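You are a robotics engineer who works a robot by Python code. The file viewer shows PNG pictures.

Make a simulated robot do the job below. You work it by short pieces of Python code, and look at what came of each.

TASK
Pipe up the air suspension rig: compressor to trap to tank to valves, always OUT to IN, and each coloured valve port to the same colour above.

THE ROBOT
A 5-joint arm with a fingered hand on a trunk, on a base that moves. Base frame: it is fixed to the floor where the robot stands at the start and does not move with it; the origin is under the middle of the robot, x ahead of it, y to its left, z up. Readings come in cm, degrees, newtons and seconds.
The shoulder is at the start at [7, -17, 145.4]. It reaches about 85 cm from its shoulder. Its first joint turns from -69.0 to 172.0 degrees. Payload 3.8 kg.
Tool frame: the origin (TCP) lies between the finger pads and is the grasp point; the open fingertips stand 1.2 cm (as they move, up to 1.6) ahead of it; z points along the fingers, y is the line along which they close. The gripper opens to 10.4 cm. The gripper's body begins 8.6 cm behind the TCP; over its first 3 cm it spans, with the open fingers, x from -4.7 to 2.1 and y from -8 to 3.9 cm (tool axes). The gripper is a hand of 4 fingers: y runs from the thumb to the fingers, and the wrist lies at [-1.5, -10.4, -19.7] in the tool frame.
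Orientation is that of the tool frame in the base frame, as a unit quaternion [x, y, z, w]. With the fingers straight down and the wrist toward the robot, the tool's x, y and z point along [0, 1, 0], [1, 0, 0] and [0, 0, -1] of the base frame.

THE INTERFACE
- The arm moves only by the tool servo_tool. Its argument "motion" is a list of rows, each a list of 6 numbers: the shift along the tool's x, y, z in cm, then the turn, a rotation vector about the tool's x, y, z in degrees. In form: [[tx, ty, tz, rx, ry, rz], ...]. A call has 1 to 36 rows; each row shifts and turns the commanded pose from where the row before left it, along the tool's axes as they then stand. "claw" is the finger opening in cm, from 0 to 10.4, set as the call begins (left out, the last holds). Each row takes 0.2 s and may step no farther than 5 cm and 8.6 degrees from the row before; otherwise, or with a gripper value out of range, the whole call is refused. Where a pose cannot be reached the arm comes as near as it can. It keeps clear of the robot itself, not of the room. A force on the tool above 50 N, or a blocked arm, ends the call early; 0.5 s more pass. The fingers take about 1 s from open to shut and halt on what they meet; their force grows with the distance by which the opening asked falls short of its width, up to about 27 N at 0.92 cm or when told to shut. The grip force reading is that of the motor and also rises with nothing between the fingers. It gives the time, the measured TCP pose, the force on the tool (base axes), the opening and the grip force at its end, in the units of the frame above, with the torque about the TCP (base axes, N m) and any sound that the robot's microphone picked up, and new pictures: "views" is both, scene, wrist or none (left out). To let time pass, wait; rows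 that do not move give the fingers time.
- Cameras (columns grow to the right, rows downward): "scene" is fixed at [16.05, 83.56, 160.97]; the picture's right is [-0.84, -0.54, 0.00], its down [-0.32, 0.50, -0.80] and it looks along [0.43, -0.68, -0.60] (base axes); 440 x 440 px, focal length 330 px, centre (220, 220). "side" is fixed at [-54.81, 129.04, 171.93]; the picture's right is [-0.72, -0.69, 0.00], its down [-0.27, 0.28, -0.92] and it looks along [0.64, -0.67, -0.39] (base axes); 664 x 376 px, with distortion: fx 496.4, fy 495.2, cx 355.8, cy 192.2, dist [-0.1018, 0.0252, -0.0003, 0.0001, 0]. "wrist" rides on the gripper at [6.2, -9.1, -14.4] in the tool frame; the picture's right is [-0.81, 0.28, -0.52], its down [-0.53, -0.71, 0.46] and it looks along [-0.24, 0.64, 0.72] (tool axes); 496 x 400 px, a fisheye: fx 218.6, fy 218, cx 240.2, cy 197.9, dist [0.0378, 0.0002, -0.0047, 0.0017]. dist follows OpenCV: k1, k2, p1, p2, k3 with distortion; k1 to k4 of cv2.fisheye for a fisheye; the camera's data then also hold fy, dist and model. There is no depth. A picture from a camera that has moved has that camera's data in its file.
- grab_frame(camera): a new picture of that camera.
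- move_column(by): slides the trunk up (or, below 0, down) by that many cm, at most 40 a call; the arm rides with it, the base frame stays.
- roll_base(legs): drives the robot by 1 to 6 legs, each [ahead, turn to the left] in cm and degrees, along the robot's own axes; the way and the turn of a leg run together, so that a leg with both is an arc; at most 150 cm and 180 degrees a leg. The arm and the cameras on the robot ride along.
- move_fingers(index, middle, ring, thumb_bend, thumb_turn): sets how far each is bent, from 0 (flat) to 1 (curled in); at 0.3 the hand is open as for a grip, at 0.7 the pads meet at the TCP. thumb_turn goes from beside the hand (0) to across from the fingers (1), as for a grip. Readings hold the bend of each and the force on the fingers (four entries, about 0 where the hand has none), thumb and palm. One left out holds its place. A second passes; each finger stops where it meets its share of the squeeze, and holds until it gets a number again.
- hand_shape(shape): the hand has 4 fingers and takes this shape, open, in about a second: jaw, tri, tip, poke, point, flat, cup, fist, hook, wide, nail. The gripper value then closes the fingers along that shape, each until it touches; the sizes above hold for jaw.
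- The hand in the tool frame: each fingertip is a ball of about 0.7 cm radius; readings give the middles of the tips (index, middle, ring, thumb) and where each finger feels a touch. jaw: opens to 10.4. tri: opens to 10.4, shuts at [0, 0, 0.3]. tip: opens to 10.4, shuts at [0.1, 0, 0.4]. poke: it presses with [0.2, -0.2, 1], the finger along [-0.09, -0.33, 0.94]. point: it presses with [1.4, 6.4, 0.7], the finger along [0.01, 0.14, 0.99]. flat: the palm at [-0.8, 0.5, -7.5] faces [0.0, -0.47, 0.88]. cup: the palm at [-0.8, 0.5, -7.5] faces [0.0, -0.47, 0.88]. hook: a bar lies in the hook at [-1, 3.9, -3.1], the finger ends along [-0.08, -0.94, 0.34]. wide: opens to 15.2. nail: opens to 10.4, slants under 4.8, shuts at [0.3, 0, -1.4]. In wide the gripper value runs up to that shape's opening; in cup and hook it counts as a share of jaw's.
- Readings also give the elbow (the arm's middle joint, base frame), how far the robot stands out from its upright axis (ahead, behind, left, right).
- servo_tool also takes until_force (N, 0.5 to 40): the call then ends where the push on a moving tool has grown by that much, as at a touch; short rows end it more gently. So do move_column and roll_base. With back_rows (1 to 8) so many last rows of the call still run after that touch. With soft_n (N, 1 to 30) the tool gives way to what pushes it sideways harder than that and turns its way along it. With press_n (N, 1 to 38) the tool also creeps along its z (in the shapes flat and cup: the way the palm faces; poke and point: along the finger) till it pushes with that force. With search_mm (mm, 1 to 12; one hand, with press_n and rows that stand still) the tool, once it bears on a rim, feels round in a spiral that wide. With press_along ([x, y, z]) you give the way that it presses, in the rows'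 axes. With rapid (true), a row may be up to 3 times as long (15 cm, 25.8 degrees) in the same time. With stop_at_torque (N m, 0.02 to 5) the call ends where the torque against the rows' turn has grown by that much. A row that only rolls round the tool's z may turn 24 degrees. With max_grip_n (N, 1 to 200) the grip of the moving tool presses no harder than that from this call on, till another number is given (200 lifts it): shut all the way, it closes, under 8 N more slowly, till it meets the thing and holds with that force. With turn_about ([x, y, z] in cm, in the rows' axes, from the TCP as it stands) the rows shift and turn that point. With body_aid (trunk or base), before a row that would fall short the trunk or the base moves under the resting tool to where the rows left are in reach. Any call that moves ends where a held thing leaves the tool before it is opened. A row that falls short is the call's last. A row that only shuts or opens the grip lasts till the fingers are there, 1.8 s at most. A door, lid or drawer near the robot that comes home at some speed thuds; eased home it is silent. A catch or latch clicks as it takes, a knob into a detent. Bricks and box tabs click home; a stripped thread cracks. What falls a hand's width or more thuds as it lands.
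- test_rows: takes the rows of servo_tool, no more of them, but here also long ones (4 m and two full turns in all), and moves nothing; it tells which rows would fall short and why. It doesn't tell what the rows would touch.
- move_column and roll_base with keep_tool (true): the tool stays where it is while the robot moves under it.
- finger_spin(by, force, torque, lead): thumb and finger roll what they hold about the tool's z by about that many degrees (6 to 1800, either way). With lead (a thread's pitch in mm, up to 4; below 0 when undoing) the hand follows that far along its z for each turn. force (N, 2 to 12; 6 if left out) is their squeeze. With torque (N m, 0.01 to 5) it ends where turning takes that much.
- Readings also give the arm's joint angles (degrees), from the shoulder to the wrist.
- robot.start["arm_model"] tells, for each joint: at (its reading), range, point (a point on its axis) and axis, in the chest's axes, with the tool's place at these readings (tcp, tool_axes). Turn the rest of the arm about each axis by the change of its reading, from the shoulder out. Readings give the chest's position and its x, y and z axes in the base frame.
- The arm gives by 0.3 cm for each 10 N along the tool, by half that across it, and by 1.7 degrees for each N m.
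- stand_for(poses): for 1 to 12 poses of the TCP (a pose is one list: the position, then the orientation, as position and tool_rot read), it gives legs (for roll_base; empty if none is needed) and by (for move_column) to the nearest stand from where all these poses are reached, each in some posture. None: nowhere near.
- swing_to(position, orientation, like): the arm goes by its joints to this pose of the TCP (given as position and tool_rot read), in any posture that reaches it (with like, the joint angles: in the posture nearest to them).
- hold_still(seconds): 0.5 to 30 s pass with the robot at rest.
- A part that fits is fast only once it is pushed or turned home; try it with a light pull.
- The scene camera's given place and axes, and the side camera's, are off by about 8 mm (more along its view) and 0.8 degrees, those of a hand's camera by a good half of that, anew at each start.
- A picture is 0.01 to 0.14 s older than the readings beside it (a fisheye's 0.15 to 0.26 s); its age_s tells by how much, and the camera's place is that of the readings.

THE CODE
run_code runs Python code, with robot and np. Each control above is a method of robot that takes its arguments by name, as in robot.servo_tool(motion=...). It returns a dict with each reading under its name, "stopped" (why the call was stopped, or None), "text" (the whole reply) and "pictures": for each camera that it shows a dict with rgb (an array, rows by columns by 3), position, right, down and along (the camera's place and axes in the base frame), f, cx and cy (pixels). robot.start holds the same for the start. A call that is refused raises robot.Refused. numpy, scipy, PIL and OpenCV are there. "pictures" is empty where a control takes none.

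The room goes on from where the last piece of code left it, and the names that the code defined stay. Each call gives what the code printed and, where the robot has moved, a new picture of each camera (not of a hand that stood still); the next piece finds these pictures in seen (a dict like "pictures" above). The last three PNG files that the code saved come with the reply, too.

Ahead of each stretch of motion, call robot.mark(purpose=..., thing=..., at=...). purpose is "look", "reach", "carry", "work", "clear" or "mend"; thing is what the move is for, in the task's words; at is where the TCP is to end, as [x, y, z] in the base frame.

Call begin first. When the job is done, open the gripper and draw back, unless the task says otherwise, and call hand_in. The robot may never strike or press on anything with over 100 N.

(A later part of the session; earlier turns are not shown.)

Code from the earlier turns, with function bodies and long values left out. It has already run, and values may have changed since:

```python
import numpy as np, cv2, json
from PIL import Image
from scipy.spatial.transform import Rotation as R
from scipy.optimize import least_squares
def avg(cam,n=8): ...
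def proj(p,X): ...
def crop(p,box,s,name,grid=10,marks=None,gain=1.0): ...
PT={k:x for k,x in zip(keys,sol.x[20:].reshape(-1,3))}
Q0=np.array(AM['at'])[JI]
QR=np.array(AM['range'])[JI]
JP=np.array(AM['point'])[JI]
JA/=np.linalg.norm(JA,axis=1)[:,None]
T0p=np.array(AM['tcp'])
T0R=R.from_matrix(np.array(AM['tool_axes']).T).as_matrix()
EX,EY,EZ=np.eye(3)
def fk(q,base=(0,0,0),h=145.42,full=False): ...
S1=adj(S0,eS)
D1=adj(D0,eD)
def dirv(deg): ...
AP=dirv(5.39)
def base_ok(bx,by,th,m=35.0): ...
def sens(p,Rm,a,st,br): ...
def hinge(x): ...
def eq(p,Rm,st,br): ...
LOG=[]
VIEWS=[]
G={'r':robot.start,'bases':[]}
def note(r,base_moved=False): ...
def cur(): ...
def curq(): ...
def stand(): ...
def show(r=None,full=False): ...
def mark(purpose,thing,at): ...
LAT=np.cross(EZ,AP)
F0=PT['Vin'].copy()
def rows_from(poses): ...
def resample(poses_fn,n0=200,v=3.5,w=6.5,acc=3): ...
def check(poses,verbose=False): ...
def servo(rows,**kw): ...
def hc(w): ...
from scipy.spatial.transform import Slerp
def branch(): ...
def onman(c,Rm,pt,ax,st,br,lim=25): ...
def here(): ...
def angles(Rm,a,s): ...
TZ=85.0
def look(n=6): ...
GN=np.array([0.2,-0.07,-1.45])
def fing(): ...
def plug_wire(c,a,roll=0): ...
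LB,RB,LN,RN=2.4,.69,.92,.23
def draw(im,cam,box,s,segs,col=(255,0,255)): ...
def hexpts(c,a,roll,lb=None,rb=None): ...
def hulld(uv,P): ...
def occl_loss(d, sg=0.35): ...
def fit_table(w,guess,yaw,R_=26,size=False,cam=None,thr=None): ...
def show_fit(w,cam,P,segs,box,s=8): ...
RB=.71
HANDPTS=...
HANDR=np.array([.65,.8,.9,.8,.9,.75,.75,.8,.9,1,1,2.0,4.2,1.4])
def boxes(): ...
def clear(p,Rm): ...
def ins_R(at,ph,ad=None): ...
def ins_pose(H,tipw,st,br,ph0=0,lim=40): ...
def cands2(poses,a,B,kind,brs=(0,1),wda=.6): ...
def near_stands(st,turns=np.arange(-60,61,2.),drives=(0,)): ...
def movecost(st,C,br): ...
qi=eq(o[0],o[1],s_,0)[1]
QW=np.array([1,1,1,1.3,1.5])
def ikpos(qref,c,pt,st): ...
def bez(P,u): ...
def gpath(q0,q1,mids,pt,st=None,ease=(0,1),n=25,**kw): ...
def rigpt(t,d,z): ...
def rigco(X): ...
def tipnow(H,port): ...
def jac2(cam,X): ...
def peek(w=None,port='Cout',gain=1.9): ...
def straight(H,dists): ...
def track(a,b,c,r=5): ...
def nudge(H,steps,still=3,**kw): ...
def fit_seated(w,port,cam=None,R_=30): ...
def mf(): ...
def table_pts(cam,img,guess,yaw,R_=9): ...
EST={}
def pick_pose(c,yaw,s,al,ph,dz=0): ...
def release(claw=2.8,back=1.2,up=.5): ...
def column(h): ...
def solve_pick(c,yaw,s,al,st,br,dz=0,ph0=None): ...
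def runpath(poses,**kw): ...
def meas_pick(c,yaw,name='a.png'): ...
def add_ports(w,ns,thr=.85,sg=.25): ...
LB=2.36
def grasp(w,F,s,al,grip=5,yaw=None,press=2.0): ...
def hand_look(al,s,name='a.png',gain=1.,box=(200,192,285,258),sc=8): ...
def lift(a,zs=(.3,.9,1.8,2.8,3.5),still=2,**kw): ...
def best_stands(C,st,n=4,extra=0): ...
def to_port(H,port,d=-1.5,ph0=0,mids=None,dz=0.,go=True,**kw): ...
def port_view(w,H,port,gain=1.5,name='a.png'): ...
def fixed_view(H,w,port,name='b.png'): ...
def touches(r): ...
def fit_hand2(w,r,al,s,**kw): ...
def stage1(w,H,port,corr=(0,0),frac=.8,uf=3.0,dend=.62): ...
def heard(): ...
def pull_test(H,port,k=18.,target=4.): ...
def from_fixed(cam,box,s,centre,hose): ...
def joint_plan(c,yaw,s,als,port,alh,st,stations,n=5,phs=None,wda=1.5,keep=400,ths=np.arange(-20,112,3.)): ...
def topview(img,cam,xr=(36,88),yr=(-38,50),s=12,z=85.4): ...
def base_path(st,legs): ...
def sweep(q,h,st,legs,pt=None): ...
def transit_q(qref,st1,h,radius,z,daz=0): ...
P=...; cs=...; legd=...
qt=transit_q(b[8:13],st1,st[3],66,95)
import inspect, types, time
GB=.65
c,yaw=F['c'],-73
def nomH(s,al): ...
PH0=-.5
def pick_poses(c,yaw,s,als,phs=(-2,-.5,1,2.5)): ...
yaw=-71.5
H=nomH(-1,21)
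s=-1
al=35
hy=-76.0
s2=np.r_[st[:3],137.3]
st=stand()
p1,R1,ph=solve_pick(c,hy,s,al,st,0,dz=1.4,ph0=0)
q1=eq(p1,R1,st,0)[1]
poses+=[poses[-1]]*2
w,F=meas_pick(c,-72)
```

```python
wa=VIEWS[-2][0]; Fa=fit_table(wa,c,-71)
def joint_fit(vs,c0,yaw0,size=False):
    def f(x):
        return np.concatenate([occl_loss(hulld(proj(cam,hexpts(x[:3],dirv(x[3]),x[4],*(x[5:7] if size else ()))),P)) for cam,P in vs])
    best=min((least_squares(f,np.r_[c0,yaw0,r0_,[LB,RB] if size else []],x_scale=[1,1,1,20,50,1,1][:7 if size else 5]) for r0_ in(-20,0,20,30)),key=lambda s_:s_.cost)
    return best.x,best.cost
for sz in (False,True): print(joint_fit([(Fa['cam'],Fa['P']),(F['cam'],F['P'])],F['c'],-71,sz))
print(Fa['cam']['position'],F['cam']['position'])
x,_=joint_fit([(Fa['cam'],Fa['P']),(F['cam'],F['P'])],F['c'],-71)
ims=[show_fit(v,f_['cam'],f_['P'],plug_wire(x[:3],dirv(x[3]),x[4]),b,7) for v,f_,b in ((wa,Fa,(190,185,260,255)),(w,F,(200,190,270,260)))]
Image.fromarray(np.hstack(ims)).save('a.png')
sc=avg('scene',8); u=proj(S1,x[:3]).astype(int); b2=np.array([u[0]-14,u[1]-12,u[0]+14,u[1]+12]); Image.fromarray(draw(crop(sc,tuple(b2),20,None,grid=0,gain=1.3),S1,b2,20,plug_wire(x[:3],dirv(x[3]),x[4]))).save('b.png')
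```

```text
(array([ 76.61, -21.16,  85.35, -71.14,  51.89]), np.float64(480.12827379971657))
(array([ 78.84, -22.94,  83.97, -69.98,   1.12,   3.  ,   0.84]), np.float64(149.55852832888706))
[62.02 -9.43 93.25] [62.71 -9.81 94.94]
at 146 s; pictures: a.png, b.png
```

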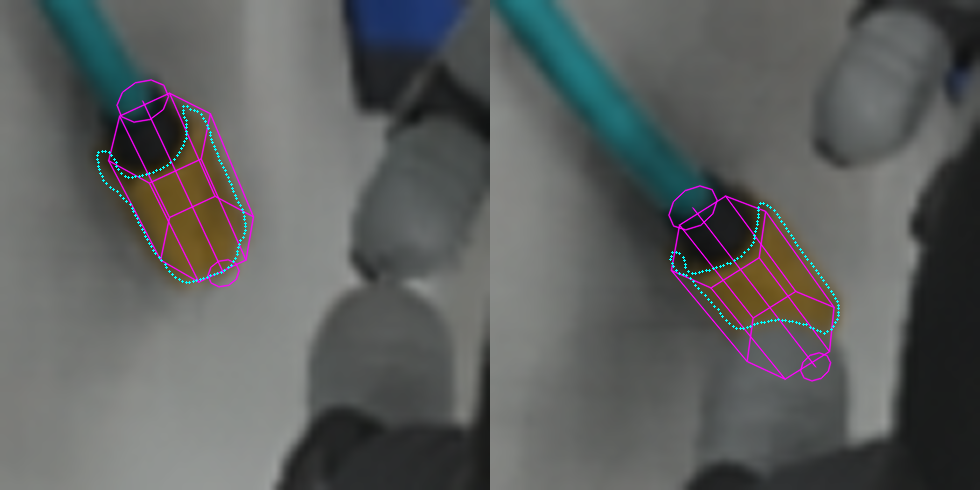

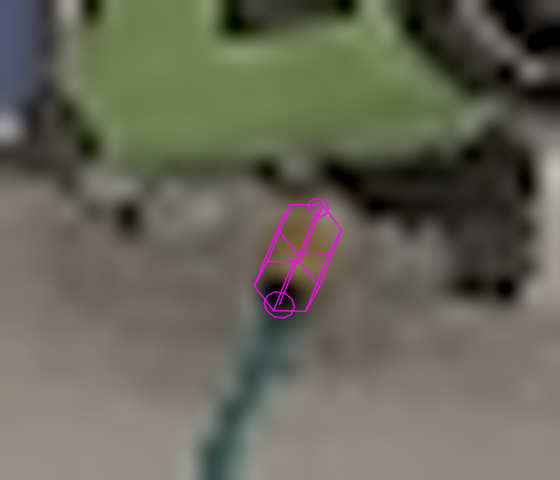

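```python
ZG=85.8
def grasp(w,F,s,al,grip=5,yaw=None,press=2.5):
    p0,R0=here(); st=stand(); br=branch(); c0=p0+R0@GN; off=c0-(w['tp']+w['tR']@GN); off[2]=0
    yaw=F['yaw'] if yaw is None else yaw; a=dirv(yaw); lat=np.cross(EZ,a); cc=F['c']+off-GB*(dirv(F['yaw'])-a)
    p1,R1,ph=solve_pick(cc,yaw,s,al,st,br,dz=.08,ph0=0)
    if ph is None or not -2.5<s*ph<2.0:
        p1,R1=pick_pose(cc,yaw,s,al,s*np.clip(s*(ph or 0),-2,1.5),dz=.08); p1,R1,d=onman(p1+R1@GN,R1,GN,lat,st,br)
    tg=p1+R1@GN; print('grasp angles',np.round(angles(R1,a,s),1),'shift',tg-c0)
    cs=[c0+(tg-c0)*np.array([min(1,u*2.2),min(1,u*2.2),u]) for u in(.25,.6,.88,1)]
    sl=Slerp([0,1],R.from_matrix([R0,R1])); poses=[(p0,R0)]+[onman(c_,sl(u).as_matrix(),GN,a,st,br)[:2] for c_,u in zip(cs,(.5,.9,1,1))]
    servo(rows_from(poses)); dn=[float(x) for x in R1.T@(-EZ)]
    servo([[0]*6]*1,press_n=press,press_along=dn); show(); 
    servo([[0]*6]*3,claw=0,max_grip_n=grip,press_n=press,press_along=dn); show(); fing()
    return a
print(solve_pick(F['c'],-75,s,al,st,0,ph0=0)[2],solve_pick(F['c'],-74,s,al,st,0,ph0=0)[2])
a=grasp(w,F,s,al,grip=5,yaw=-75)
mark('carry','tank IN hose end to trap OUT',cur()[0]+[0,0,2.2])
lift(a,zs=(.25,.7,1.4,2.0,2.3)); show(); fing()
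w,H=hand_look(al,s)
```

```text
-0.7341478887542596 -1.2639883675808372
grasp angles [35.  -0.7  0. ] shift [ 0.48 -0.43 -1.34]
t 147.7 stop None p [ 76.14 -21.1   84.88] F [-0.1, 1.1, -0.2] T [0.01, 0.03, 0.01] w 2.79 gf 0.1 q [-49.2  63.4  71.3 -37.8  78.8] st [  8.02   4.9   61.17 137.24] fkerr [-0.07  0.04  0.03] [-0.1  -0.02  0.15]
   > joints allow a turn about the tool's z of: [0.0, 0.0]
t 149.6 stop None p [ 76.2  -21.04  84.74] F [0.9, -0.6, 3.2] T [0.02, 0.01, -0.02] w 0.95 gf 5.3 q [-49.1  63.4  71.3 -37.8  78.7] st [  8.01   4.91  61.17 137.27] fkerr [-0.05  0.02 -0.15] [ 0.13 -0.1  -0.04]
   > mean force: [0.38, -0.1, 3.03]
   > touch: [[0.27, 0.59, -1.02], -, -, [0.41, -0.99, -1.17]]
   > joints allow a turn about the tool's z of: [0.0, 0.0]
ff [6.7, 0.0, 0.1, 0.0, 5.0, 0.0] tips [[0.32, 1.15, -1.37], [-0.93, -0.38, -5.36], [-2.59, -0.71, -6.19], [0.24, -1.37, -1.54]] bend [0.74, 0.98, 1.0, 0.5, 1.0]
t 151.2 stop None p [ 76.21 -20.99  87.16] F [0.1, 0.0, -0.2] T [-0.01, -0.02, 0.0] w 0.82 gf 3.0 q [-58.6  70.5  76.7 -39.4  90. ] st [  8.01   4.91  61.17 137.31] fkerr [-0.07  0.02 -0.1 ] [-0.05  0.1  -0.01]
   > mean force: [0.01, -0.25, -0.36]
   > touch: [[0.32, 0.62, -0.88], -, -, [0.29, -0.81, -1.0]]
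   > joints allow a turn about the tool's z of: [10.0, -20.0]
ff [3.0, 0.0, 0.0, 0.1, 2.8, 0.1] tips [[0.39, 1.14, -1.3], [-0.85, -0.3, -5.44], [-2.49, -0.54, -6.15], [0.31, -1.32, -1.57]] bend [0.74, 0.98, 0.99, 0.5, 1.0]
in hand: al 23.1 yaw 2.8 c [-0.31 -0.06 -0.69] tip [-2.24  0.04  0.13] cost 18
at 151 s; pictures: scene, wrist, side, a.png
```

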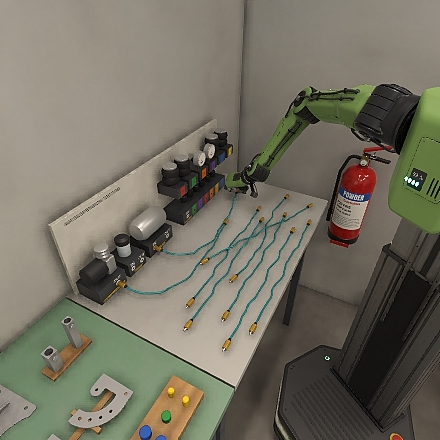

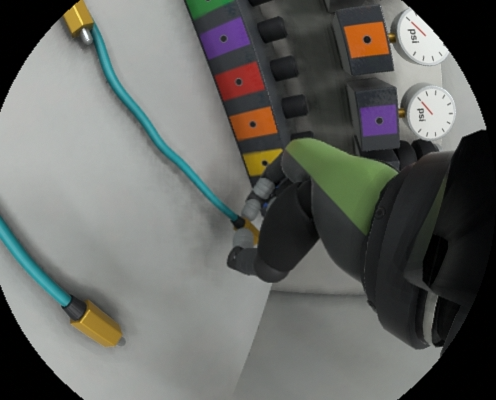

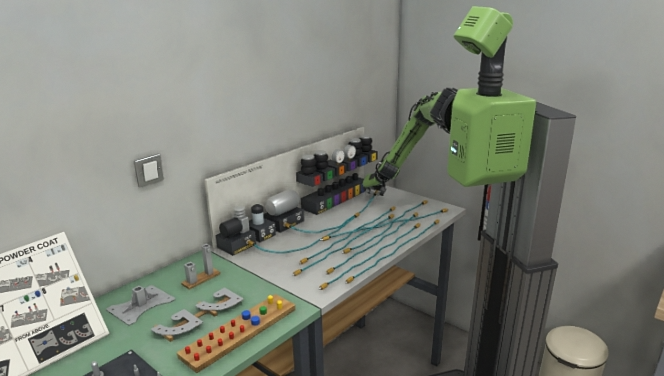

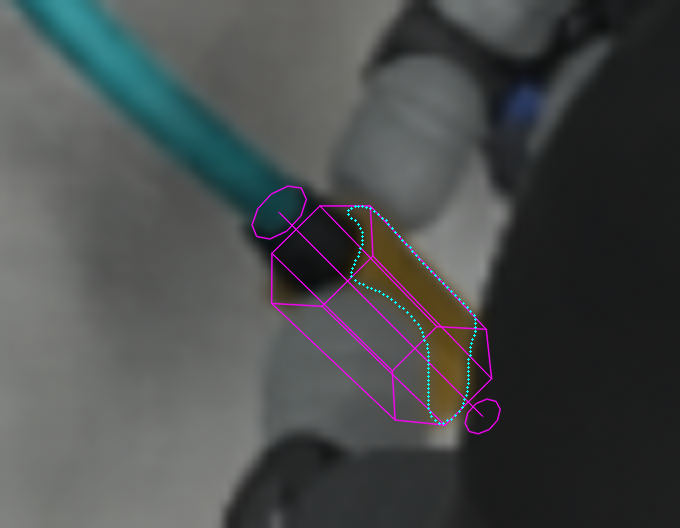

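```python
print(H['sd'],H['x'])
def ins_poses(H,port,phs=None):
    s=np.sign(H['a'][0]); out=[]
    for ph in (np.arange(-24,25,2.) if phs is None else phs):
        Rm=ins_R(H['a'],ph); p=PT[port]+.9*AP-Rm@H['tip']; c1,c2=clear(p,Rm)
        out.append((p-.5*AP,Rm,H.get('al',0),ph,((ph-(8 if s>0 else 3))/14)**2+(hinge(.15-c1)/.2)**2+(hinge(.8-c2)/.4)**2))
    return out
st=stand(); res_=[]
for bx in (8,12,16,20,24):
  for by in (5,10,15,20,25,30):
    B=np.array([(bx,by,t) for t in np.arange(20,112,2.)]); B=B[base_ok(*B.T)]
    if not len(B): continue
    o=[]
    for C in (cands2(ins_poses(H,'Tout'),AP,B,'ins',wda=2),cands2(pick_poses(EST['2R'][0],-76,-1,(35,)),dirv(-76),B,'pick'),cands2(ins_poses(nomH(-1,22),'Tin',np.arange(-24,-10,2.)),AP,B,'ins',wda=2),cands2(ins_poses(nomH(-1,22),'Tin'),AP,B,'ins',wda=2)):
        o.append(None if not len(C) else np.round(C[C[:,7].argmin()][[2,3,5,6,7,13]],1).tolist())
    print(bx,by,*o)
```

```text
[0.11 0.07 0.08 1.66 2.25 6.71] [  0.69  -0.01  -0.02   2.25  11.94 -19.31]
8 5 [60.0, 109.3, 0.0, 1.0, 0.9, -1.3] [72.0, 138.1, 0.5, 0.0, 0.1, 0.2] None [64.0, 108.4, 0.0, 1.0, 1.0, -1.4]
8 10 [56.0, 110.7, -2.0, 1.0, 1.0, -1.3] [62.0, 135.2, 0.5, 0.0, 0.1, 0.3] [110.0, 138.4, -12.0, 0.0, 7.6, 3.5] [60.0, 110.1, -2.0, 1.0, 1.1, -1.4]
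8 15 [52.0, 111.9, -4.0, 1.0, 1.1, -1.4] [54.0, 133.5, 0.5, 0.0, 0.1, 0.3] [58.0, 117.9, -12.0, 1.0, 3.9, -1.1] [54.0, 108.8, -4.0, 1.0, 1.2, -1.3]
8 20 [46.0, 108.9, -4.0, 1.0, 1.3, -1.4] [48.0, 132.6, 0.5, 0.0, 0.1, 0.2] [52.0, 116.0, -12.0, 1.0, 3.5, -1.1] [50.0, 108.9, -4.0, 1.0, 1.3, -1.4]
8 25 [42.0, 108.5, -4.0, 1.0, 1.4, -1.6] [44.0, 132.1, 0.5, 0.0, 0.1, -0.0] [48.0, 115.9, -12.0, 1.0, 3.2, -1.2] [46.0, 108.8, -4.0, 1.0, 1.4, -1.6]
8 30 [38.0, 109.0, -6.0, 1.0, 1.7, -1.7] [38.0, 132.7, 0.5, 0.0, 0.0, 0.1] [44.0, 115.6, -12.0, 1.0, 3.1, -1.4] [42.0, 109.7, -6.0, 1.0, 1.6, -1.6]
12 5 [58.0, 108.6, 2.0, 1.0, 0.7, -1.0] [64.0, 133.1, 0.5, 0.0, 0.1, 0.8] None [62.0, 109.0, 0.0, 1.0, 0.7, -1.0]
12 10 [54.0, 110.1, 0.0, 1.0, 0.8, -1.0] [56.0, 131.3, 0.5, 0.0, 0.1, 0.8] [110.0, 142.3, -12.0, 0.0, 3.8, 2.0] [58.0, 109.5, 0.0, 1.0, 0.8, -1.0]
12 15 [50.0, 111.4, -2.0, 1.0, 0.9, -1.1] [48.0, 129.8, 0.5, 0.0, 0.1, 0.7] [106.0, 143.9, -12.0, 0.0, 3.5, 1.9] [54.0, 111.0, -2.0, 1.0, 0.9, -1.1]
12 20 [46.0, 112.5, -4.0, 1.0, 1.2, -1.2] [42.0, 129.4, 0.5, 0.0, 0.1, 0.5] [52.0, 118.5, -12.0, 1.0, 3.3, -0.8] [50.0, 112.4, -4.0, 1.0, 1.1, -1.1]
12 25 [40.0, 109.6, -4.0, 1.0, 1.4, -1.3] [38.0, 129.2, 0.5, 0.0, 0.1, 0.1] [48.0, 118.5, -12.0, 1.0, 3.1, -0.9] [44.0, 109.7, -4.0, 1.0, 1.4, -1.3]
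16 5 [60.0, 114.0, 0.0, 1.0, 0.5, -0.7] [64.0, 130.8, 0.5, 0.0, 0.9, 1.0] None [62.0, 110.1, 2.0, 1.0, 0.5, -0.7]
16 10 [54.0, 112.1, 0.0, 1.0, 0.7, -0.7] [54.0, 128.4, 0.5, 0.0, 1.3, 1.3] [110.0, 145.5, -12.0, 0.0, 2.7, 1.3] [58.0, 111.7, 0.0, 1.0, 0.6, -0.7]
16 15 [86.0, 145.2, 0.0, 0.0, 0.9, 1.3] [46.0, 127.3, 0.5, 0.0, 1.3, 1.1] [106.0, 147.3, -12.0, 0.0, 2.5, 1.3] [54.0, 113.1, -2.0, 1.0, 0.8, -0.8]
16 20 [82.0, 144.6, -2.0, 0.0, 1.1, 1.4] [38.0, 126.4, 0.5, 0.0, 1.0, 0.8] [100.0, 147.5, -12.0, 0.0, 2.5, 1.3] [86.0, 144.5, 0.0, 0.0, 1.0, 1.4]
20 5 [90.0, 143.5, 2.0, 0.0, 0.4, 0.9] [64.0, 130.1, -2.5, 0.0, 4.7, 1.2] None [64.0, 114.5, 0.0, 1.0, 0.4, -0.4]
20 10 [86.0, 144.9, 2.0, 0.0, 0.4, 1.0] None [104.0, 144.5, -12.0, 0.0, 2.6, 0.8] [90.0, 143.0, 2.0, 0.0, 0.4, 1.0]
20 15 [82.0, 144.3, 0.0, 0.0, 0.5, 1.0] None [102.0, 147.8, -12.0, 0.0, 2.2, 0.9] [86.0, 144.1, 2.0, 0.0, 0.5, 1.0]
24 5 [86.0, 140.5, 2.0, 0.0, 0.3, 0.7] None None [92.0, 141.0, 2.0, 0.0, 0.2, 0.6]
24 10 [82.0, 142.4, 2.0, 0.0, 0.3, 0.7] None None [88.0, 143.1, 2.0, 0.0, 0.3, 0.7]
at 151 s; pictures: none, as the robot has not moved
```

```python
for r in LOG:
    if 'fingertips' in r and (touches(r)[1] or touches(r)[2]): print(r['time_s'],touches(r),r['fingertips'],r['bend'],r['finger forces'],r['position'])
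seen_b={}
for r in LOG:
    if 'fingertips' in r: seen_b[(r['shape'],round(r['bend'][1],1),round(r['bend'][0],1))]=(r['bend'],r['fingertips'])
for k,v in seen_b.items(): print(k,v)
w=look(16); cam=hc(w)
wb=dict(w); wb['rgb']=np.clip(255*(w['rgb']/255.)**.55,0,255).astype(np.uint8)
X=w['tp']+HANDPTS[:8]@w['tR'].T; tips=w['tp']+np.array(G['r']['fingertips'])@w['tR'].T
Image.fromarray(crop(wb,(215,135,325,290),6,None,marks=proj(cam,np.vstack([X,tips])))).save('a.png')
ims=[]
for nm,cm in (('scene',S1),('side',D1)):
    im=avg(nm,16); u=proj(cm,w['tp']+w['tR']@np.array([-1,0,-5])).astype(int); b2=(u[0]-26,u[1]-24,u[0]+26,u[1]+24); im['rgb']=np.clip(255*(im['rgb']/255.)**.6,0,255).astype(np.uint8)
    ims.append(crop(im,b2,11,None,grid=0,marks=proj(cm,w['tp']+HANDPTS[:11]@w['tR'].T)))
    print(nm,'view dir in tool',np.round(w['tR'].T@((w['tp']-cm['position'])/np.linalg.norm(w['tp']-cm['position'])),2))
Image.fromarray(np.hstack(ims)).save('b.png')
```

```text
29.5 [None, [-0.7, 0.13, -2.43], None, [-0.23, -2.26, -0.84]] [[0.22, 1.99, -1.49], [-0.86, -0.41, -4.7], [-2.5, -0.71, -5.45], [0.2, -2.08, -1.39]] [0.71, 0.93, 0.95, 0.5, 1.0] [0.0, 0.6, 0.0, 0.1, 1.5, 0.0] [67.63, 38.29, 84.46]
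('jaw', 0.3, 0.3) ([0.3, 0.3, 0.3, 0.3, 0.97], [[0.6, 5.82, 0.26], [-1.11, 5.96, 0.33], [-2.8, 5.87, -0.04], [-0.06, -5.9, 0.14]])
('tip', 0.9, 0.3) ([0.3, 0.93, 0.95, 0.3, 0.97], [[-0.06, 5.78, 0.25], [-0.96, -0.42, -4.75], [-2.46, -0.67, -5.49], [-0.03, -6.04, 0.18]])
('tip', 0.9, 0.6) ([0.61, 0.93, 0.95, 0.61, 1.0], [[0.02, 1.85, 0.39], [-0.89, -0.4, -4.62], [-2.49, -0.71, -5.6], [0.11, -1.98, 0.3]])
('tip', 0.9, 0.5) ([0.52, 0.93, 0.95, 0.54, 1.0], [[-0.02, 2.95, 0.39], [-0.96, -0.42, -4.75], [-2.46, -0.7, -5.54], [0.02, -2.77, 0.31]])
('tip', 0.9, 0.7) ([0.69, 0.93, 0.95, 0.7, 1.0], [[0.2, 0.37, 0.44], [-0.87, -0.39, -4.72], [-2.49, -0.7, -5.59], [-0.01, -0.68, 0.35]])
('tip', 1.0, 0.7) ([0.7, 0.96, 0.98, 0.67, 1.0], [[0.13, 0.68, 0.29], [-0.89, -0.48, -5.11], [-2.5, -0.59, -6.0], [0.1, -0.9, 0.28]])
('nail', 0.9, 0.3) ([0.33, 0.93, 0.95, 0.33, 0.98], [[0.07, 5.44, 0.27], [-0.88, -0.42, -4.82], [-2.5, -0.71, -5.45], [0.13, -5.51, 0.29]])
('nail', 0.9, 0.7) ([0.71, 0.93, 0.95, 0.5, 1.0], [[0.19, 2.11, -1.41], [-0.97, -0.43, -4.83], [-2.45, -0.74, -5.51], [0.17, -2.18, -1.51]])
('nail', 0.9, 0.8) ([0.76, 0.93, 0.95, 0.5, 1.0], [[0.36, 0.38, -1.28], [-0.8, -0.39, -4.72], [-2.45, -0.75, -5.55], [0.18, -0.89, -1.53]])
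('nail', 1.0, 0.8) ([0.76, 0.97, 0.99, 0.5, 1.0], [[0.37, 0.3, -1.34], [-0.72, -0.42, -5.34], [-2.53, -0.68, -6.04], [0.3, -0.78, -1.52]])
('nail', 1.0, 0.7) ([0.74, 0.98, 0.99, 0.5, 1.0], [[0.39, 1.14, -1.3], [-0.85, -0.3, -5.44], [-2.49, -0.54, -6.15], [0.31, -1.32, -1.57]])
scene view dir in tool [-0.37  0.21  0.9 ]
side view dir in tool [-0.46  0.4   0.79]
at 151 s; pictures: a.png, b.png
```

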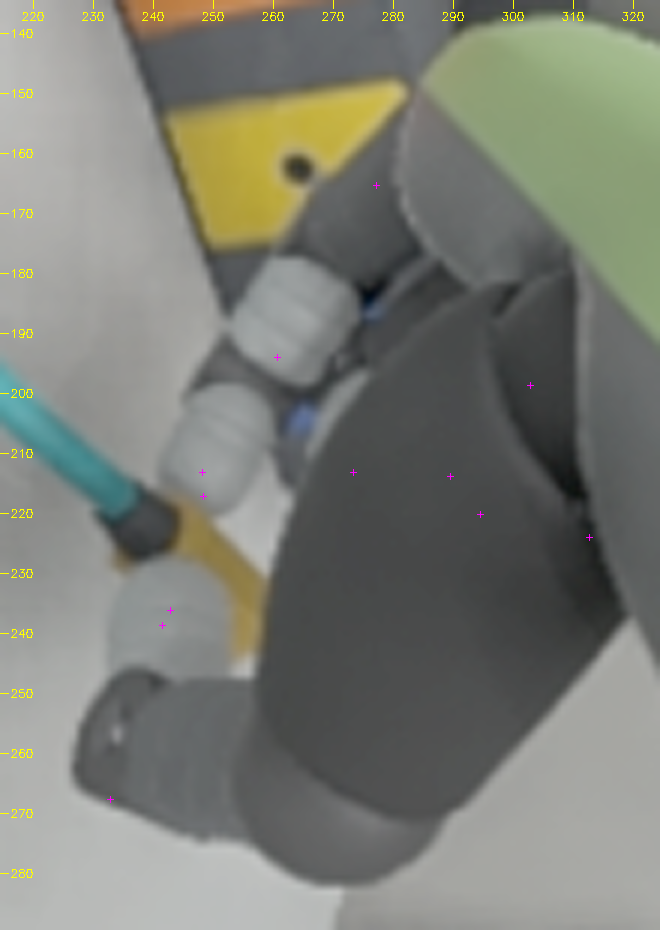

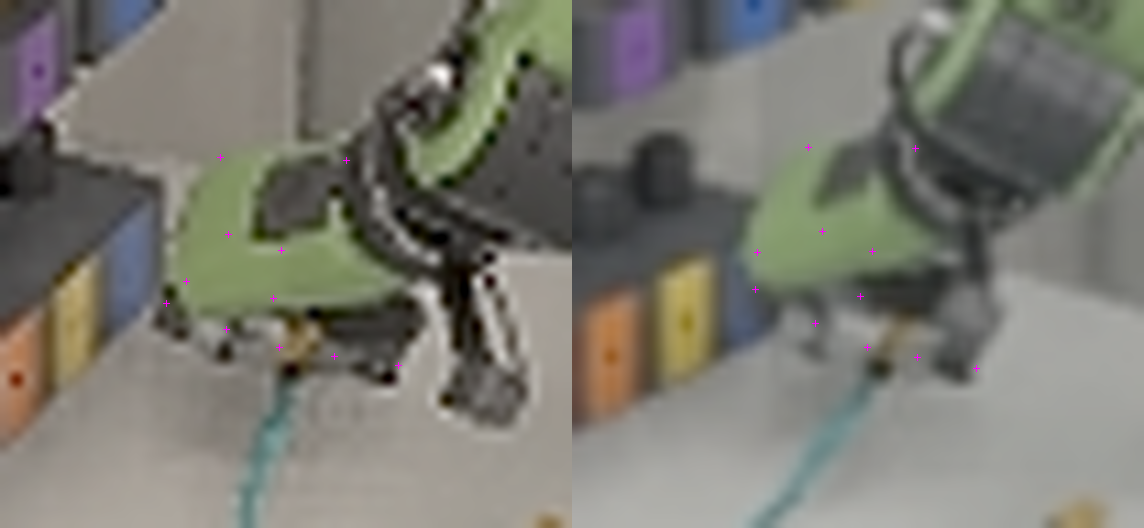

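```python
w,H=hand_look(23,-1)
B=near_stands(st,np.arange(10,50,2.),drives=(0,4,8,12,16,20))
C=cands2(ins_poses(H,'Tout'),AP,B,'ins',brs=(0,),wda=2.2); b=best_stands(C,st,8)
for cand in C[np.argsort(C[:,7]+movecost(st,C,0))[[0,5,20]]]:
    s2=cand[:4]; print(s2,[ (d,None if o is None else (round(o[2]),np.round(eq(o[0],o[1],s2,0)[1]).astype(int).tolist())) for d in(-3,-1.5,0,.9) for o in [ins_pose(H,PT['Tout']+d*AP,s2,0,cand[5])]])
```

```text
in hand: al 22.6 yaw 2.5 c [-0.3  -0.07 -0.7 ] tip [-2.24  0.02  0.11] cost 17
[[  4.31  10.46  12.52  83.17 137.3   22.58   2.     0.     2.21 -41.92  67.79  67.09  10.37  46.08   2.44]
 [  4.37  12.28  16.12  77.17 137.25  22.58   4.     0.     2.11 -41.16  67.13  73.27   9.07  41.77   2.23]
 [  4.48  14.22  19.65  73.17 137.39  22.58   2.     0.     2.   -43.75  68.32  79.66   5.25  39.73   2.08]
 [  4.49   9.04   8.77  89.17 137.54  22.58   2.     0.     2.42 -40.86  66.37  58.87  14.04  48.75   2.66]
 [  4.51  12.08  16.19  79.17 137.6   22.58   0.     0.     2.07 -44.47  68.97  73.5    6.58  44.14   2.26]
 [  4.52  10.46  12.52  83.17 137.84  22.58   4.     0.     2.17 -39.83  65.56  64.89  12.75  44.16   2.37]
 [  4.52   9.11   8.75  87.17 137.42  22.58   6.     0.     2.57 -36.89  64.51  58.04  16.54  45.9    2.63]
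 [  4.53  10.6   12.48  81.17 136.98  22.58   6.     0.     2.34 -38.45  66.02  66.72  12.82  43.67   2.41]]
[ 10.46  12.52  83.17 137.3 ] [(-3, (-5, [-50, 74, 79, -3, 51])), (-1.5, (-2, [-47, 71, 74, 3, 49])), (0, (1, [-43, 68, 69, 9, 47])), (0.9, (4, [-40, 67, 65, 13, 45]))]
[ 10.46  12.52  83.17 137.84] [(-3, (-4, [-48, 71, 78, -1, 49])), (-1.5, (-1, [-45, 69, 73, 4, 47])), (0, (3, [-41, 66, 67, 11, 45])), (0.9, (6, [-38, 64, 62, 16, 43]))]
[ 11.89  16.26  81.17 138.98] [(-3, (-6, [-50, 70, 81, -4, 46])), (-1.5, (-4, [-48, 69, 76, 1, 45])), (0, (-1, [-45, 67, 71, 7, 43])), (0.9, (2, [-42, 65, 67, 12, 42]))]
at 151 s; pictures: a.png
```

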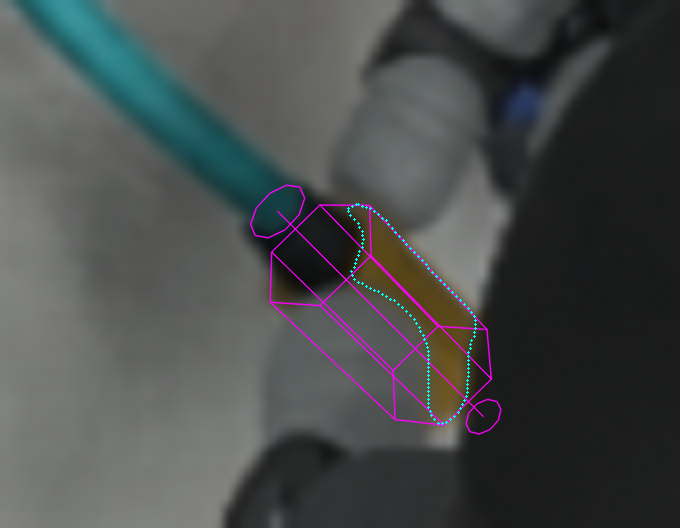

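```python
port='Tout'; st=stand(); s2=np.array([*(st[:2]+12*dirv(st[2]+8)[:2]),st[2]+16,st[3]]); legs=[[12.04,16.]]
o=ins_pose(H,PT[port]-6*AP-2*LAT+5*EZ,s2,0,0); qt=eq(o[0],o[1],s2,0)[1]; print(o[2],qt)
o=ins_pose(H,PT[port]-3*AP,s2,0,0); qi=eq(o[0],o[1],s2,0)[1]
qt=ikpos(qi,PT[port]-7.5*AP-2*LAT+5*EZ,GN,s2); print(qt)
cs,P,legd,end=sweep(qt,st[3],st,legs); print(cs,P[::max(1,len(P)//4)],legd,end)
poses=gpath(curq(),qt,lambda c0,c1:[c0+[-1.5,1,4],c1+[1,-6,0]],GN,v=3,w=6); rows=check(poses); print(G['qs'][::4])
```

```text
Traceback (most recent call last):
  File "code112", line 2, in <module>
    o=ins_pose(H,PT[port]-6*AP-2*LAT+5*EZ,s2,0,0); qt=eq(o[0],o[1],s2,0)[1]; print(o[2],qt)
                                                         ~^^^
TypeError: 'NoneType' object is not subscriptable
at 151 s; pictures: none, as the robot has not moved
```

```python
o=ins_pose(H,PT[port]-3*AP,s2,0,0); qi=eq(o[0],o[1],s2,0)[1]; print(qi)
qt=ikpos(qi,PT[port]-7.5*AP-2*LAT+4*EZ,GN,s2); print(qt)
cs,P,legd,end=sweep(qt,st[3],st,legs); print(cs,P[::max(1,len(P)//4)],legd,end)
poses=gpath(curq(),qt,lambda c0,c1:[c0+[-1.5,1,4],c1+[1,-6,0]],GN,v=3,w=6); rows=check(poses); print(G['qs'][::4])
print([np.round([np.degrees(np.arctan2(*(Rm@H['a'])[[1,0]])),np.degrees(np.arcsin((Rm@H['a'])[2]))]) for p,Rm in poses[::2]])
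```

```text
[-47.95  71.77  84.75  -3.7   44.98]
[-65.5   92.99  80.5   22.19  48.  ]
[6.24 4.67] [[68.84  2.27 90.54]
 [70.23  9.2  90.54]
 [71.14 16.22 90.54]
 [71.56 23.28 90.54]
 [71.48 30.35 90.54]] 40.7301024002372 [12.28 16.12 77.17]
WARNING joint margin 0.5018031436666064
rows 27 min rig/table clearance [3.92 1.67] | every row is in reach
[[-58.6   70.5   76.7  -39.4   90.  ]
 [-61.86  74.07  84.13 -48.48  83.  ]
 [-63.47  77.27  91.15 -53.1   73.74]
 [-64.72  81.09  97.24 -52.67  63.79]
 [-65.21  84.97  65.83  35.72  63.95]
 [-65.32  89.01  73.46  30.12  54.87]
 [-65.5   92.99  80.5   22.19  48.  ]]
[array([-72.,  12.]), array([-69.,  17.]), array([-59.,  24.]), array([-46.,  26.]), array([-38.,  29.]), array([-34.,  21.]), array([-30.,  10.]), array([-27.,  -1.]), array([-23., -12.]), array([-18., -23.]), array([-13., -27.]), array([ -6., -23.]), array([  6., -20.]), array([ 14., -15.])]
at 151 s; pictures: scene, wrist, side
```

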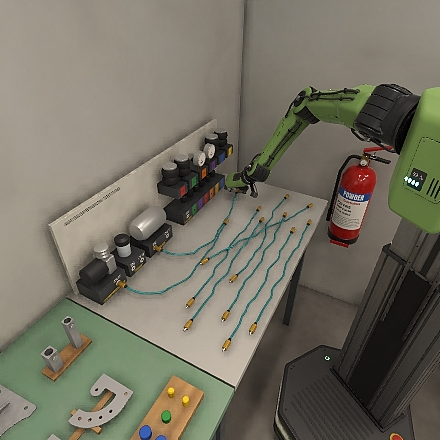

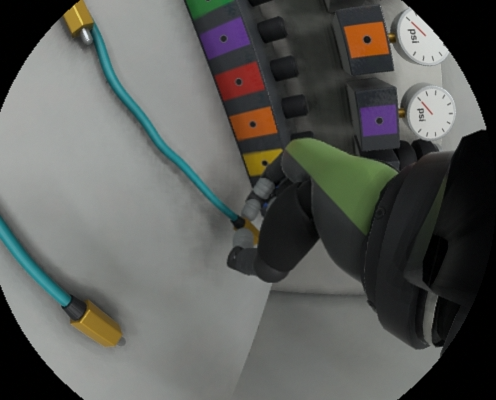

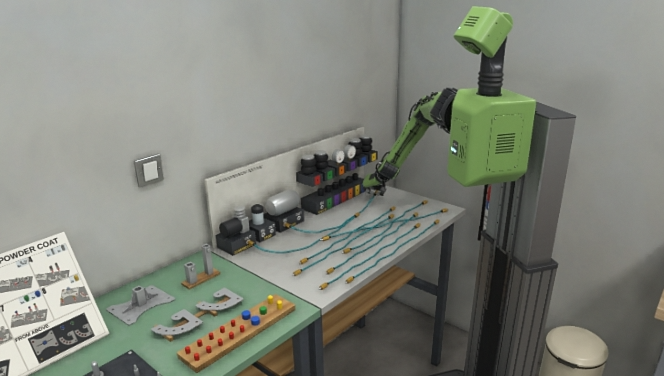

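```python
def ikpos(qref,c,pt,st,q0=None,sg=.1):
    qref=np.array(qref,float); f=lambda q:(lambda p,Rm:p+Rm@pt)(*fk(q,st[:3],st[3]))
    res=lambda q:np.r_[(f(q)-c)/sg,QW*(q-qref)/6,hinge(7-np.minimum(q-QR[:,0],QR[:,1]-q))**2/2]
    return least_squares(res,qref if q0 is None else q0,x_scale=10,xtol=1e-5,ftol=1e-6).x
def gpath(q0,q1,mids,pt,st=None,ease=(0,1),n=13,**kw):
    from scipy.interpolate import CubicSpline
    st=stand() if st is None else st; f=lambda q:(lambda p,Rm:p+Rm@pt)(*fk(q,st[:3],st[3]))
    c0,c1=f(q0),f(q1); P=[c0]+[np.array(m,float) for m in (mids(c0,c1) if callable(mids) else mids)]+[c1]
    us=np.linspace(0,1,n); sm=lambda u:(lambda t:.5*t+.5*t*t*(3-2*t))(np.clip((u-ease[0])/(ease[1]-ease[0]),0,1))
    qs=np.array([q0]+[ikpos(q0+sm(u)*(q1-q0),bez(P,u),pt,st,sg=.3) for u in us[1:-1]]+[q1]); G['qs']=qs
    m=np.minimum(qs-QR[:,0],QR[:,1]-qs).min()
    if m<2: print('WARNING joint margin',m)
    cs=CubicSpline(us,qs); return resample(lambda u:fk(cs(u),st[:3],st[3]),n0=100,**kw)
def axes_along(poses,H,k=2): print([np.round([np.degrees(np.arctan2(*(Rm@H['a'])[[1,0]])),np.degrees(np.arcsin((Rm@H['a'])[2]))]).tolist()+np.round(p+Rm@GN).tolist() for p,Rm in poses[::k]])
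K=C[(C[:,3]>139.5)&(C[:,5]>=0)&(C[:,5]<=8)]; print(K[np.argsort(K[:,7]+movecost(st,K,0))[:6]])
```

```text
[[ 11.89  16.26  81.17 139.56  22.58   2.     0.     1.79 -41.48  63.7   67.14  11.48  40.57   2.07]
 [ 11.69  16.33  83.17 140.24  22.58   0.     0.     1.73 -42.78  63.31  65.4   11.33  41.23   2.05]
 [ 13.7   19.86  77.17 139.7   22.58   0.     0.     1.67 -44.25  64.82  73.75   7.53  38.54   1.9 ]
 [ 10.2   12.6   87.17 139.9   22.58   2.     0.     1.99 -40.    62.37  58.63  15.27  43.26   2.3 ]
 [ 11.89  16.26  81.17 140.12  22.58   4.     0.     1.86 -39.43  61.58  64.6   14.24  38.8    2.05]
 [ 13.7   19.86  77.17 140.27  22.58   2.     0.     1.66 -42.33  62.59  71.37  10.27  36.75   1.86]]
at 151 s; pictures: none, as the robot has not moved
```

```python
s2=np.array([*(st[:2]+12*dirv(st[2]+10)[:2]),st[2]+20,139.9]); legs=[[12.06,20.]]; s1=np.r_[st[:3],139.9]
o=ins_pose(H,PT[port]-3*AP,s2,0,0); qi=eq(o[0],o[1],s2,0)[1]; print(o[2],qi)
qt=ikpos(qi,PT[port]-7.5*AP-2*LAT+3*EZ,GN,s2); print(qt)
cs,P,legd,end=sweep(qt,s2[3],st,legs); print(cs,P[::max(1,len(P)//4)],legd,end)
poses=gpath(curq(),qt,lambda c0,c1:[c0+[-2,2,1.5],c1+[1,-6,0.5]],GN,st=s1,v=3,w=6); print(len(poses),G['qs'][::2]); axes_along(poses,H)
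```

```text
-3.9467985169969126 [-47.36  66.51  78.45  -0.69  42.43]
[-60.21  79.32  76.59  17.05  44.63]
[5.55 4.62] [[70.12 -3.43 90.46]
 [71.64  3.07 90.46]
 [72.7   9.67 90.46]
 [73.3  16.32 90.46]
 [73.43 23.   90.46]
 [73.1  29.67 90.46]] 40.91736838466781 [11.89 16.26 81.17]
20 [[-58.6   70.5   76.7  -39.4   90.  ]
 [-60.07  72.11  80.67 -41.56  83.45]
 [-60.37  73.25  84.28 -41.28  74.27]
 [-60.58  74.61  86.93 -36.93  64.21]
 [-60.57  76.05  66.75  21.32  60.43]
 [-60.26  77.47  71.39  20.53  51.35]
 [-60.21  79.32  76.59  17.05  44.63]]
[[-72.0, 12.0, 76.0, -20.0, 91.0], [-67.0, 15.0, 75.0, -19.0, 91.0], [-55.0, 18.0, 74.0, -17.0, 91.0], [-45.0, 20.0, 73.0, -14.0, 91.0], [-37.0, 11.0, 74.0, -13.0, 90.0], [-32.0, 1.0, 74.0, -12.0, 89.0], [-27.0, -9.0, 73.0, -12.0, 90.0], [-19.0, -16.0, 72.0, -11.0, 91.0], [-9.0, -12.0, 71.0, -7.0, 90.0], [0.0, -9.0, 70.0, -4.0, 90.0]]
at 151 s; pictures: none, as the robot has not moved
```

```python
from scipy.interpolate import CubicSpline
def vrot(ax,deg):
    K=np.array([[0,-ax[2],ax[1]],[ax[2],0,-ax[0]],[-ax[1],ax[0],0]],float); t=np.radians(deg)[:,None,None]
    return np.eye(3)+np.sin(t)*K+(1-np.cos(t))*(K@K)
def vfk(Q,ST):
    Q=np.atleast_2d(Q); ST=np.broadcast_to(np.atleast_2d(ST),(len(Q),4)); Rm=vrot(EZ,ST[:,2]); t=ST[:,[0,1,3]].astype(float)
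    for i in range(5):
        r=vrot(JA[i]/np.linalg.norm(JA[i]),Q[:,i]-Q0[i]); t=t+np.einsum('nij,nj->ni',Rm,JP[i]-r@JP[i]); Rm=Rm@r
    return Rm@T0p+t,Rm@T0R
XBOX=[]
def vclear(p,Rm,H=None):
    Pn,Rn=(HANDPTS,HANDR) if H is None else (np.vstack([HANDPTS,H['tip'],H['tip']-2*H['a']]),np.r_[HANDR,.25,.7])
    X=p[:,None]+np.einsum('nij,kj->nki',Rm,Pn); Q=np.stack([(X-F0)@LAT,(X-F0)@AP,X[...,2]],-1); Bx=np.vstack([boxes()]+XBOX); lo,hi=Bx[:,0::2],Bx[:,1::2]
    dd=np.maximum(lo-Q[:,:,None],Q[:,:,None]-hi); D=np.linalg.norm(hinge(dd),axis=3)+np.minimum(dd.max(3),0)
    return D.min(2)-Rn,X[...,2]-Rn-TZ
JW=np.array([1,1,1,.6,.4])
def plan(q0,st0,q1,st1,legs=None,H=None,rig=3.,tab=3.5,m=7,sr=(.7,.7),stb=(.9,.9),extra=None,qt0=None,verbose=True,colfirst=True):
    """arm (A), then trunk/base with the arm at rest, then arm (B); without a change of stand one arm move"""
    q0,q1,st0,st1=[np.array(x,float) for x in(q0,q1,st0,st1)]; moved=bool(legs) or abs(st1[3]-st0[3])>.3
    hi=max(st0[3],st1[3]); stA=np.r_[st0[:3],hi if colfirst else st0[3]]; stB=st1
    Bp=np.array(base_path(st0,legs)) if legs else st0[None,:3]; Bp=Bp[np.linspace(0,len(Bp)-1,min(len(Bp),10)).round().astype(int)]
    TS=np.vstack([np.c_[Bp,np.full(len(Bp),hi)]]) if moved else np.zeros((0,4))
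    nA=m if moved else 0; nB=m if moved else m+3
    S=np.vstack([np.tile(stA,(nA,1)),TS,np.tile(stB,(nB,1))]) if moved else np.tile(stB,(nB,1))
    ends=vfk(np.array([q0,q1]),np.array([stA if moved else stB,stB])); ce=ends[0]+ends[1]@GN; er,et=vclear(*ends,H); er,et=er.min(1),et.min(1)
    def un(x):
        x=x.reshape(-1,5)
        if moved: A=np.vstack([q0,x[:nA]]); Bq=np.vstack([x[nA-1:],q1]); return A,Bq,np.vstack([A[1:],np.tile(A[-1],(len(TS),1)),Bq[:-1]])
        Bq=np.vstack([q0,x,q1]); return None,Bq,Bq[1:-1]
    def f(x):
        A,Bq,Q=un(x); p,Rm=vfk(Q,S); c=p+Rm@GN; cr,ct=vclear(p,Rm,H); d=np.linalg.norm(c[:,None]-ce,axis=2)
        rq=np.minimum(rig,(er+np.array(sr)*d).min(1)); tq=np.minimum(tab,(et+np.array(stb)*d).min(1))
        r=[hinge(rq[:,None]-cr).ravel()*4,hinge(tq[:,None]-ct).ravel()*4,(hinge(8-np.minimum(Q-QR[:,0],QR[:,1]-Q))**2/4).ravel()]
        for Z,cc in (((A,np.vstack([ce[0],c[:nA]])),(Bq,np.vstack([c[-nB:],ce[1]]))) if moved else ((Bq,np.vstack([ce[0],c,ce[1]])),)):
            r+=[(np.diff(Z,axis=0)*JW).ravel()/3,(np.diff(Z,2,axis=0)*JW).ravel()/1.5,np.diff(cc,axis=0).ravel()/1.6,np.diff(cc,2,axis=0).ravel()/1.]
        if extra: r.append(np.ravel(extra(c,Rm,d,Q)))
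        return np.concatenate(r)
    if moved:
        qt=(q0+q1)/2 if qt0 is None else qt0
        if qt0 is None:
            p_,R_=fk(qt,st1[:3],hi); c_=p_+R_@GN; k=rigco(c_); qt=ikpos(qt,rigpt(k[0],min(k[1],-9),max(k[2],TZ+tab+2)),GN,np.r_[st1[:3],hi],sg=1.)
        x0=np.vstack([np.linspace(q0,qt,nA+1)[1:],np.linspace(qt,q1,nB+1)[1:-1]])
    else: x0=np.linspace(q0,q1,nB+2)[1:-1]
    s_=least_squares(f,x0.ravel(),x_scale=10,max_nfev=60,ftol=1e-4); A,Bq,Q=un(s_.x); p,Rm=vfk(Q,S); cr,ct=vclear(p,Rm,H)
    if verbose:
        a_=Rm@(H['a'] if H else EZ); print('cost %.0f'%s_.cost,'legs',legs,'qt',None if A is None else np.round(A[-1]))
        print(np.round(np.c_[p+Rm@GN,cr.min(1),ct.min(1),np.degrees(np.arctan2(a_[:,1],a_[:,0])),np.degrees(np.arcsin(a_[:,2])),Q][::2],0 if verbose==1 else 1).astype(int if verbose==1 else float))
    return dict(A=A,B=Bq,legs=legs,st0=st0,st1=st1,hi=hi,cost=s_.cost,colfirst=colfirst)
def qposes(Z,st,v=3.2,w=6.,fix0=True):
    Z=np.array(Z); cs=CubicSpline(np.linspace(0,1,len(Z)),Z); ps=resample(lambda u:fk(cs(u),st[:3],st[3]),n0=80,v=v,w=w); return ps
print(np.abs(vfk(curq(),st)[0][0]-fk(curq(),st[:3],st[3])[0]).max())
o=ins_pose(H,PT[port]-1.6*AP,s2,0,0); qi=eq(o[0],o[1],s2,0)[1]; print(o[2],qi)
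t0=time.time(); PL=plan(curq(),st,qi,s2,legs,H,tab=4,stb=(.9,.5)); print(time.time()-t0)
```

```text
1.4210854715202004e-14
-1.4486221050596169 [-44.89  65.09  73.77   4.36  41.41]
cost 19 legs [[12.06, 20.0]] qt [-56.  75.  90. -26.  68.]
[[ 76 -18  91   5   5 -67  11 -58  71  79 -38  87]
 [ 75 -13  90   5   4 -57   9 -58  73  83 -35  80]
 [ 73  -8  90   6   4 -47   6 -57  74  87 -31  74]
 [ 72  -4  90   7   4 -36   2 -56  75  90 -26  68]
 [ 73   0  90   6   4 -34   2 -56  75  90 -26  68]
 [ 74   6  90   5   4 -30   2 -56  75  90 -26  68]
 [ 75  16  90   4   4 -24   2 -56  75  90 -26  68]
 [ 75  23  90   3   4 -20   2 -56  75  90 -26  68]
 [ 75  30  90   3   4 -16   2 -56  75  90 -26  68]
 [ 75  30  90   3   3 -13   1 -55  74  88 -22  65]
 [ 75  31  89   3   3  -7  -1 -52  71  84 -13  57]
 [ 75  31  89   2   2  -1  -1 -48  68  79  -4  49]]
1.4562098979949951
at 151 s; pictures: none, as the robot has not moved
```

```python
def runq(Z,still=0,v=3.2,w=6.,**kw):
    Z=np.array(Z,float); Z=Z+np.outer(np.linspace(1,0,len(Z)),curq()-Z[0]); ps=qposes(Z,stand(),v,w); ps+=[ps[-1]]*still
    r=runpath(ps,**kw)
    if r['stopped']: raise RuntimeError(r['stopped'])
    return r
def chk(r):
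    if r['stopped']: show(r); raise RuntimeError(r['stopped'])
def execute(PL,final=None,still=2,kwA={},kwB={},upto=None):
    if PL['A'] is not None:
        if PL['colfirst']: column(PL['hi']); chk(G['r'])
        if np.abs(PL['A'][-1]-PL['A'][0]).max()>1.5: runq(PL['A'],**kwA)
        if not PL['colfirst']: column(PL['hi']); chk(G['r'])
        if PL['legs']: chk(note(robot.roll_base(legs=PL['legs']),True))
        column(PL['st1'][3]); chk(G['r'])
    if upto=='base': return
    Z=PL['B'].copy()
    if final: Z+=np.outer(np.linspace(0,1,len(Z)),final(stand())-Z[-1])
    runq(Z,still=still,**kwB); show(); fing()
def qins(H,port,d=-1.6,ph0=0,br=0,dz=0):
    def f(st):
        o=ins_pose(H,PT[port]+d*AP+dz*EZ,st,br,ph0); print('roll %.1f'%o[2]); return eq(o[0],o[1],st,br)[1]
    return f
mark('carry','tank IN hose end to trap OUT',o[0])
execute(PL,qins(H,port))
w,H=hand_look(22,-1)
fixed_view(H,w,port)
```

```text
rows 9 clear [4.84 3.91] every row is in reach
roll -1.9
rows 8 clear [2.25 2.26] every row is in reach
t 158.3 stop None p [76.49 32.21 86.72] F [0.2, 0.7, -0.4] T [0.02, -0.03, 0.01] w 0.91 gf 2.6 q [-45.4  65.5  74.7   3.5  42. ] st [ 12.1   16.32  81.11 139.82] fkerr [-0.15  0.16 -0.08] [ 0.04 -0.13 -0.01]
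   > mean force: [0.18, 0.1, 0.19]
   > touch: [[0.16, 0.58, -0.83], -, -, [0.43, -0.86, -1.07]]
   > joints allow a turn about the tool's z of: [0.0, 0.0]
ff [4.0, 0.1, 0.0, 0.0, 3.6, 0.1] tips [[0.42, 1.04, -1.29], [-0.85, -0.4, -5.49], [-2.53, -0.64, -6.28], [0.3, -1.43, -1.52]] bend [0.74, 0.98, 1.0, 0.5, 1.0]
in hand: al -11.2 yaw -2.7 c [ 0.3  -0.75 -1.73] tip [-1.75 -0.85 -2.14] cost 237
at 160 s; pictures: scene, wrist, side, a.png, b.png
```

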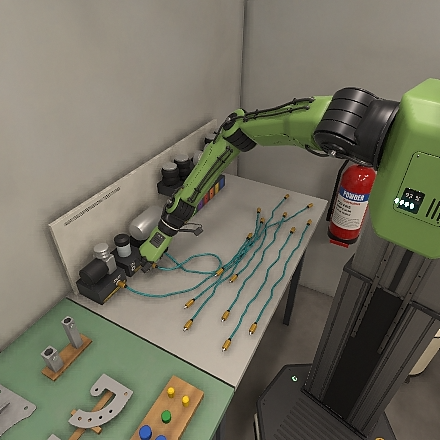

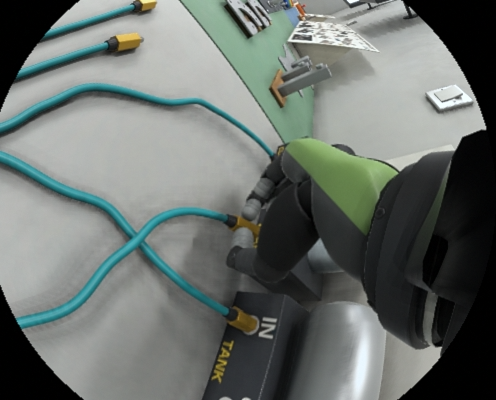

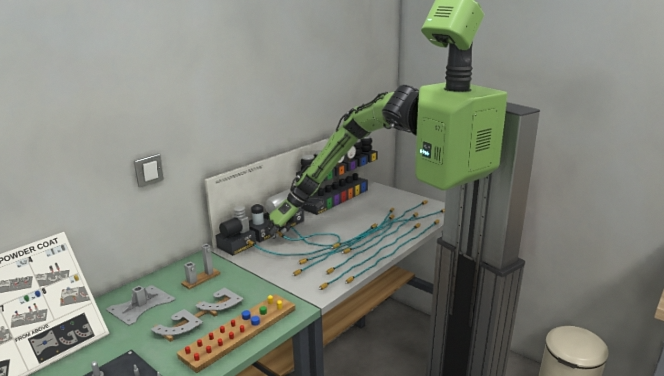

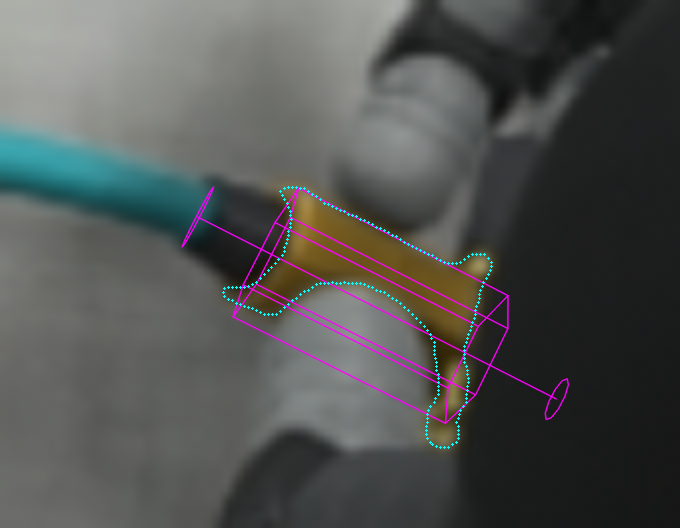

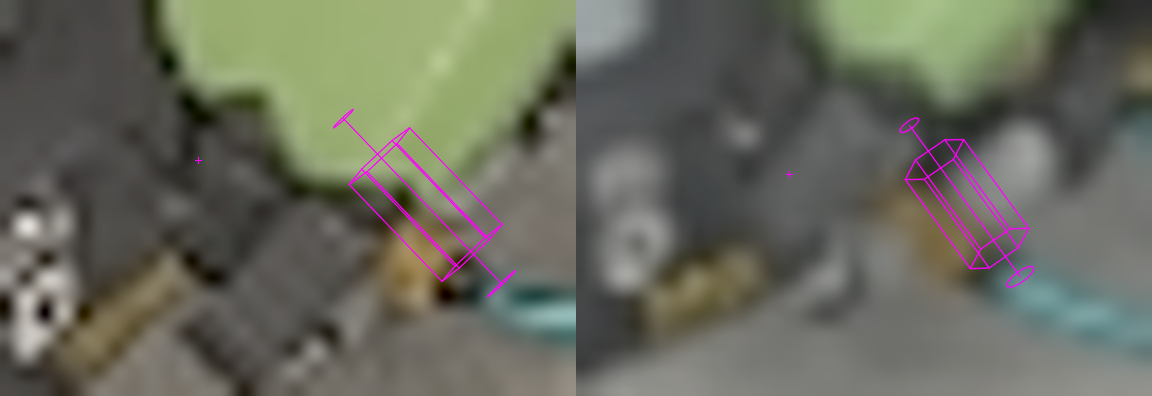

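```python
GB=.45
BX=np.array([(bx,by,t) for bx in np.arange(-2,30,3.) for by in np.arange(-8,60,4.) for t in np.arange(-90,130,5.)]); BX=BX[base_ok(*BX.T)]; print(len(BX))
for k in ['2R','3R','4R','5R','6R','7R','8R','9R']:
    c_,y_=EST[k]; C=cands2(pick_poses(c_,y_,1,(-30,-15,0,15,30),phs=(-.5,)),dirv(y_),BX,'pick')
    print(k,len(C))
    for al_ in (-30,-15,0,15,30):
        K=C[C[:,4]==al_]
        if len(K): print('   ',len(K),np.round(K[K[:,7].argmin()],1))
```

```text
4584
2R 1
    1 [ 13.   -8.   45.  108.5 -30.   -0.5   1.    1.8 -54.5 135.2  75.5  82.6  -9.2   1.4]
3R 0
4R 3
    3 [  4.   -8.   35.  108.5 -30.   -0.5   1.    1.8 -52.8 136.5  80.9  78.9  -8.6   1.5]
5R 2
    2 [  1.   -8.   10.  110.4 -30.   -0.5   1.    1.9 -51.8 137.3  90.7  70.2  -8.2   1.8]
6R 1
    1 [  16.    -4.    25.   146.7   30.    -0.5    0.     3.    13.5   19.7   46.3 -104.  -163.4    0.5]
7R 0
8R 3
    1 [  13.    24.    -5.   147.5    0.    -0.5    0.     2.9   22.2   11.9   43.6 -102.3  161.8    0.3]
    2 [   4.    16.    25.   146.7   30.    -0.5    0.     3.1   15.8   19.9   42.6 -102.8 -163.3    0.5]
9R 4
    1 [   7.    32.     0.   138.6   15.    -0.5    0.     2.5   23.6   29.1   47.  -104.8  160.    -0.3]
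    3 [   1.    44.    10.   124.3   30.    -0.5    0.     2.9   28.3   48.9   42.1 -104.9  157.6   -1.8]
at 160 s; pictures: none, as the robot has not moved
```

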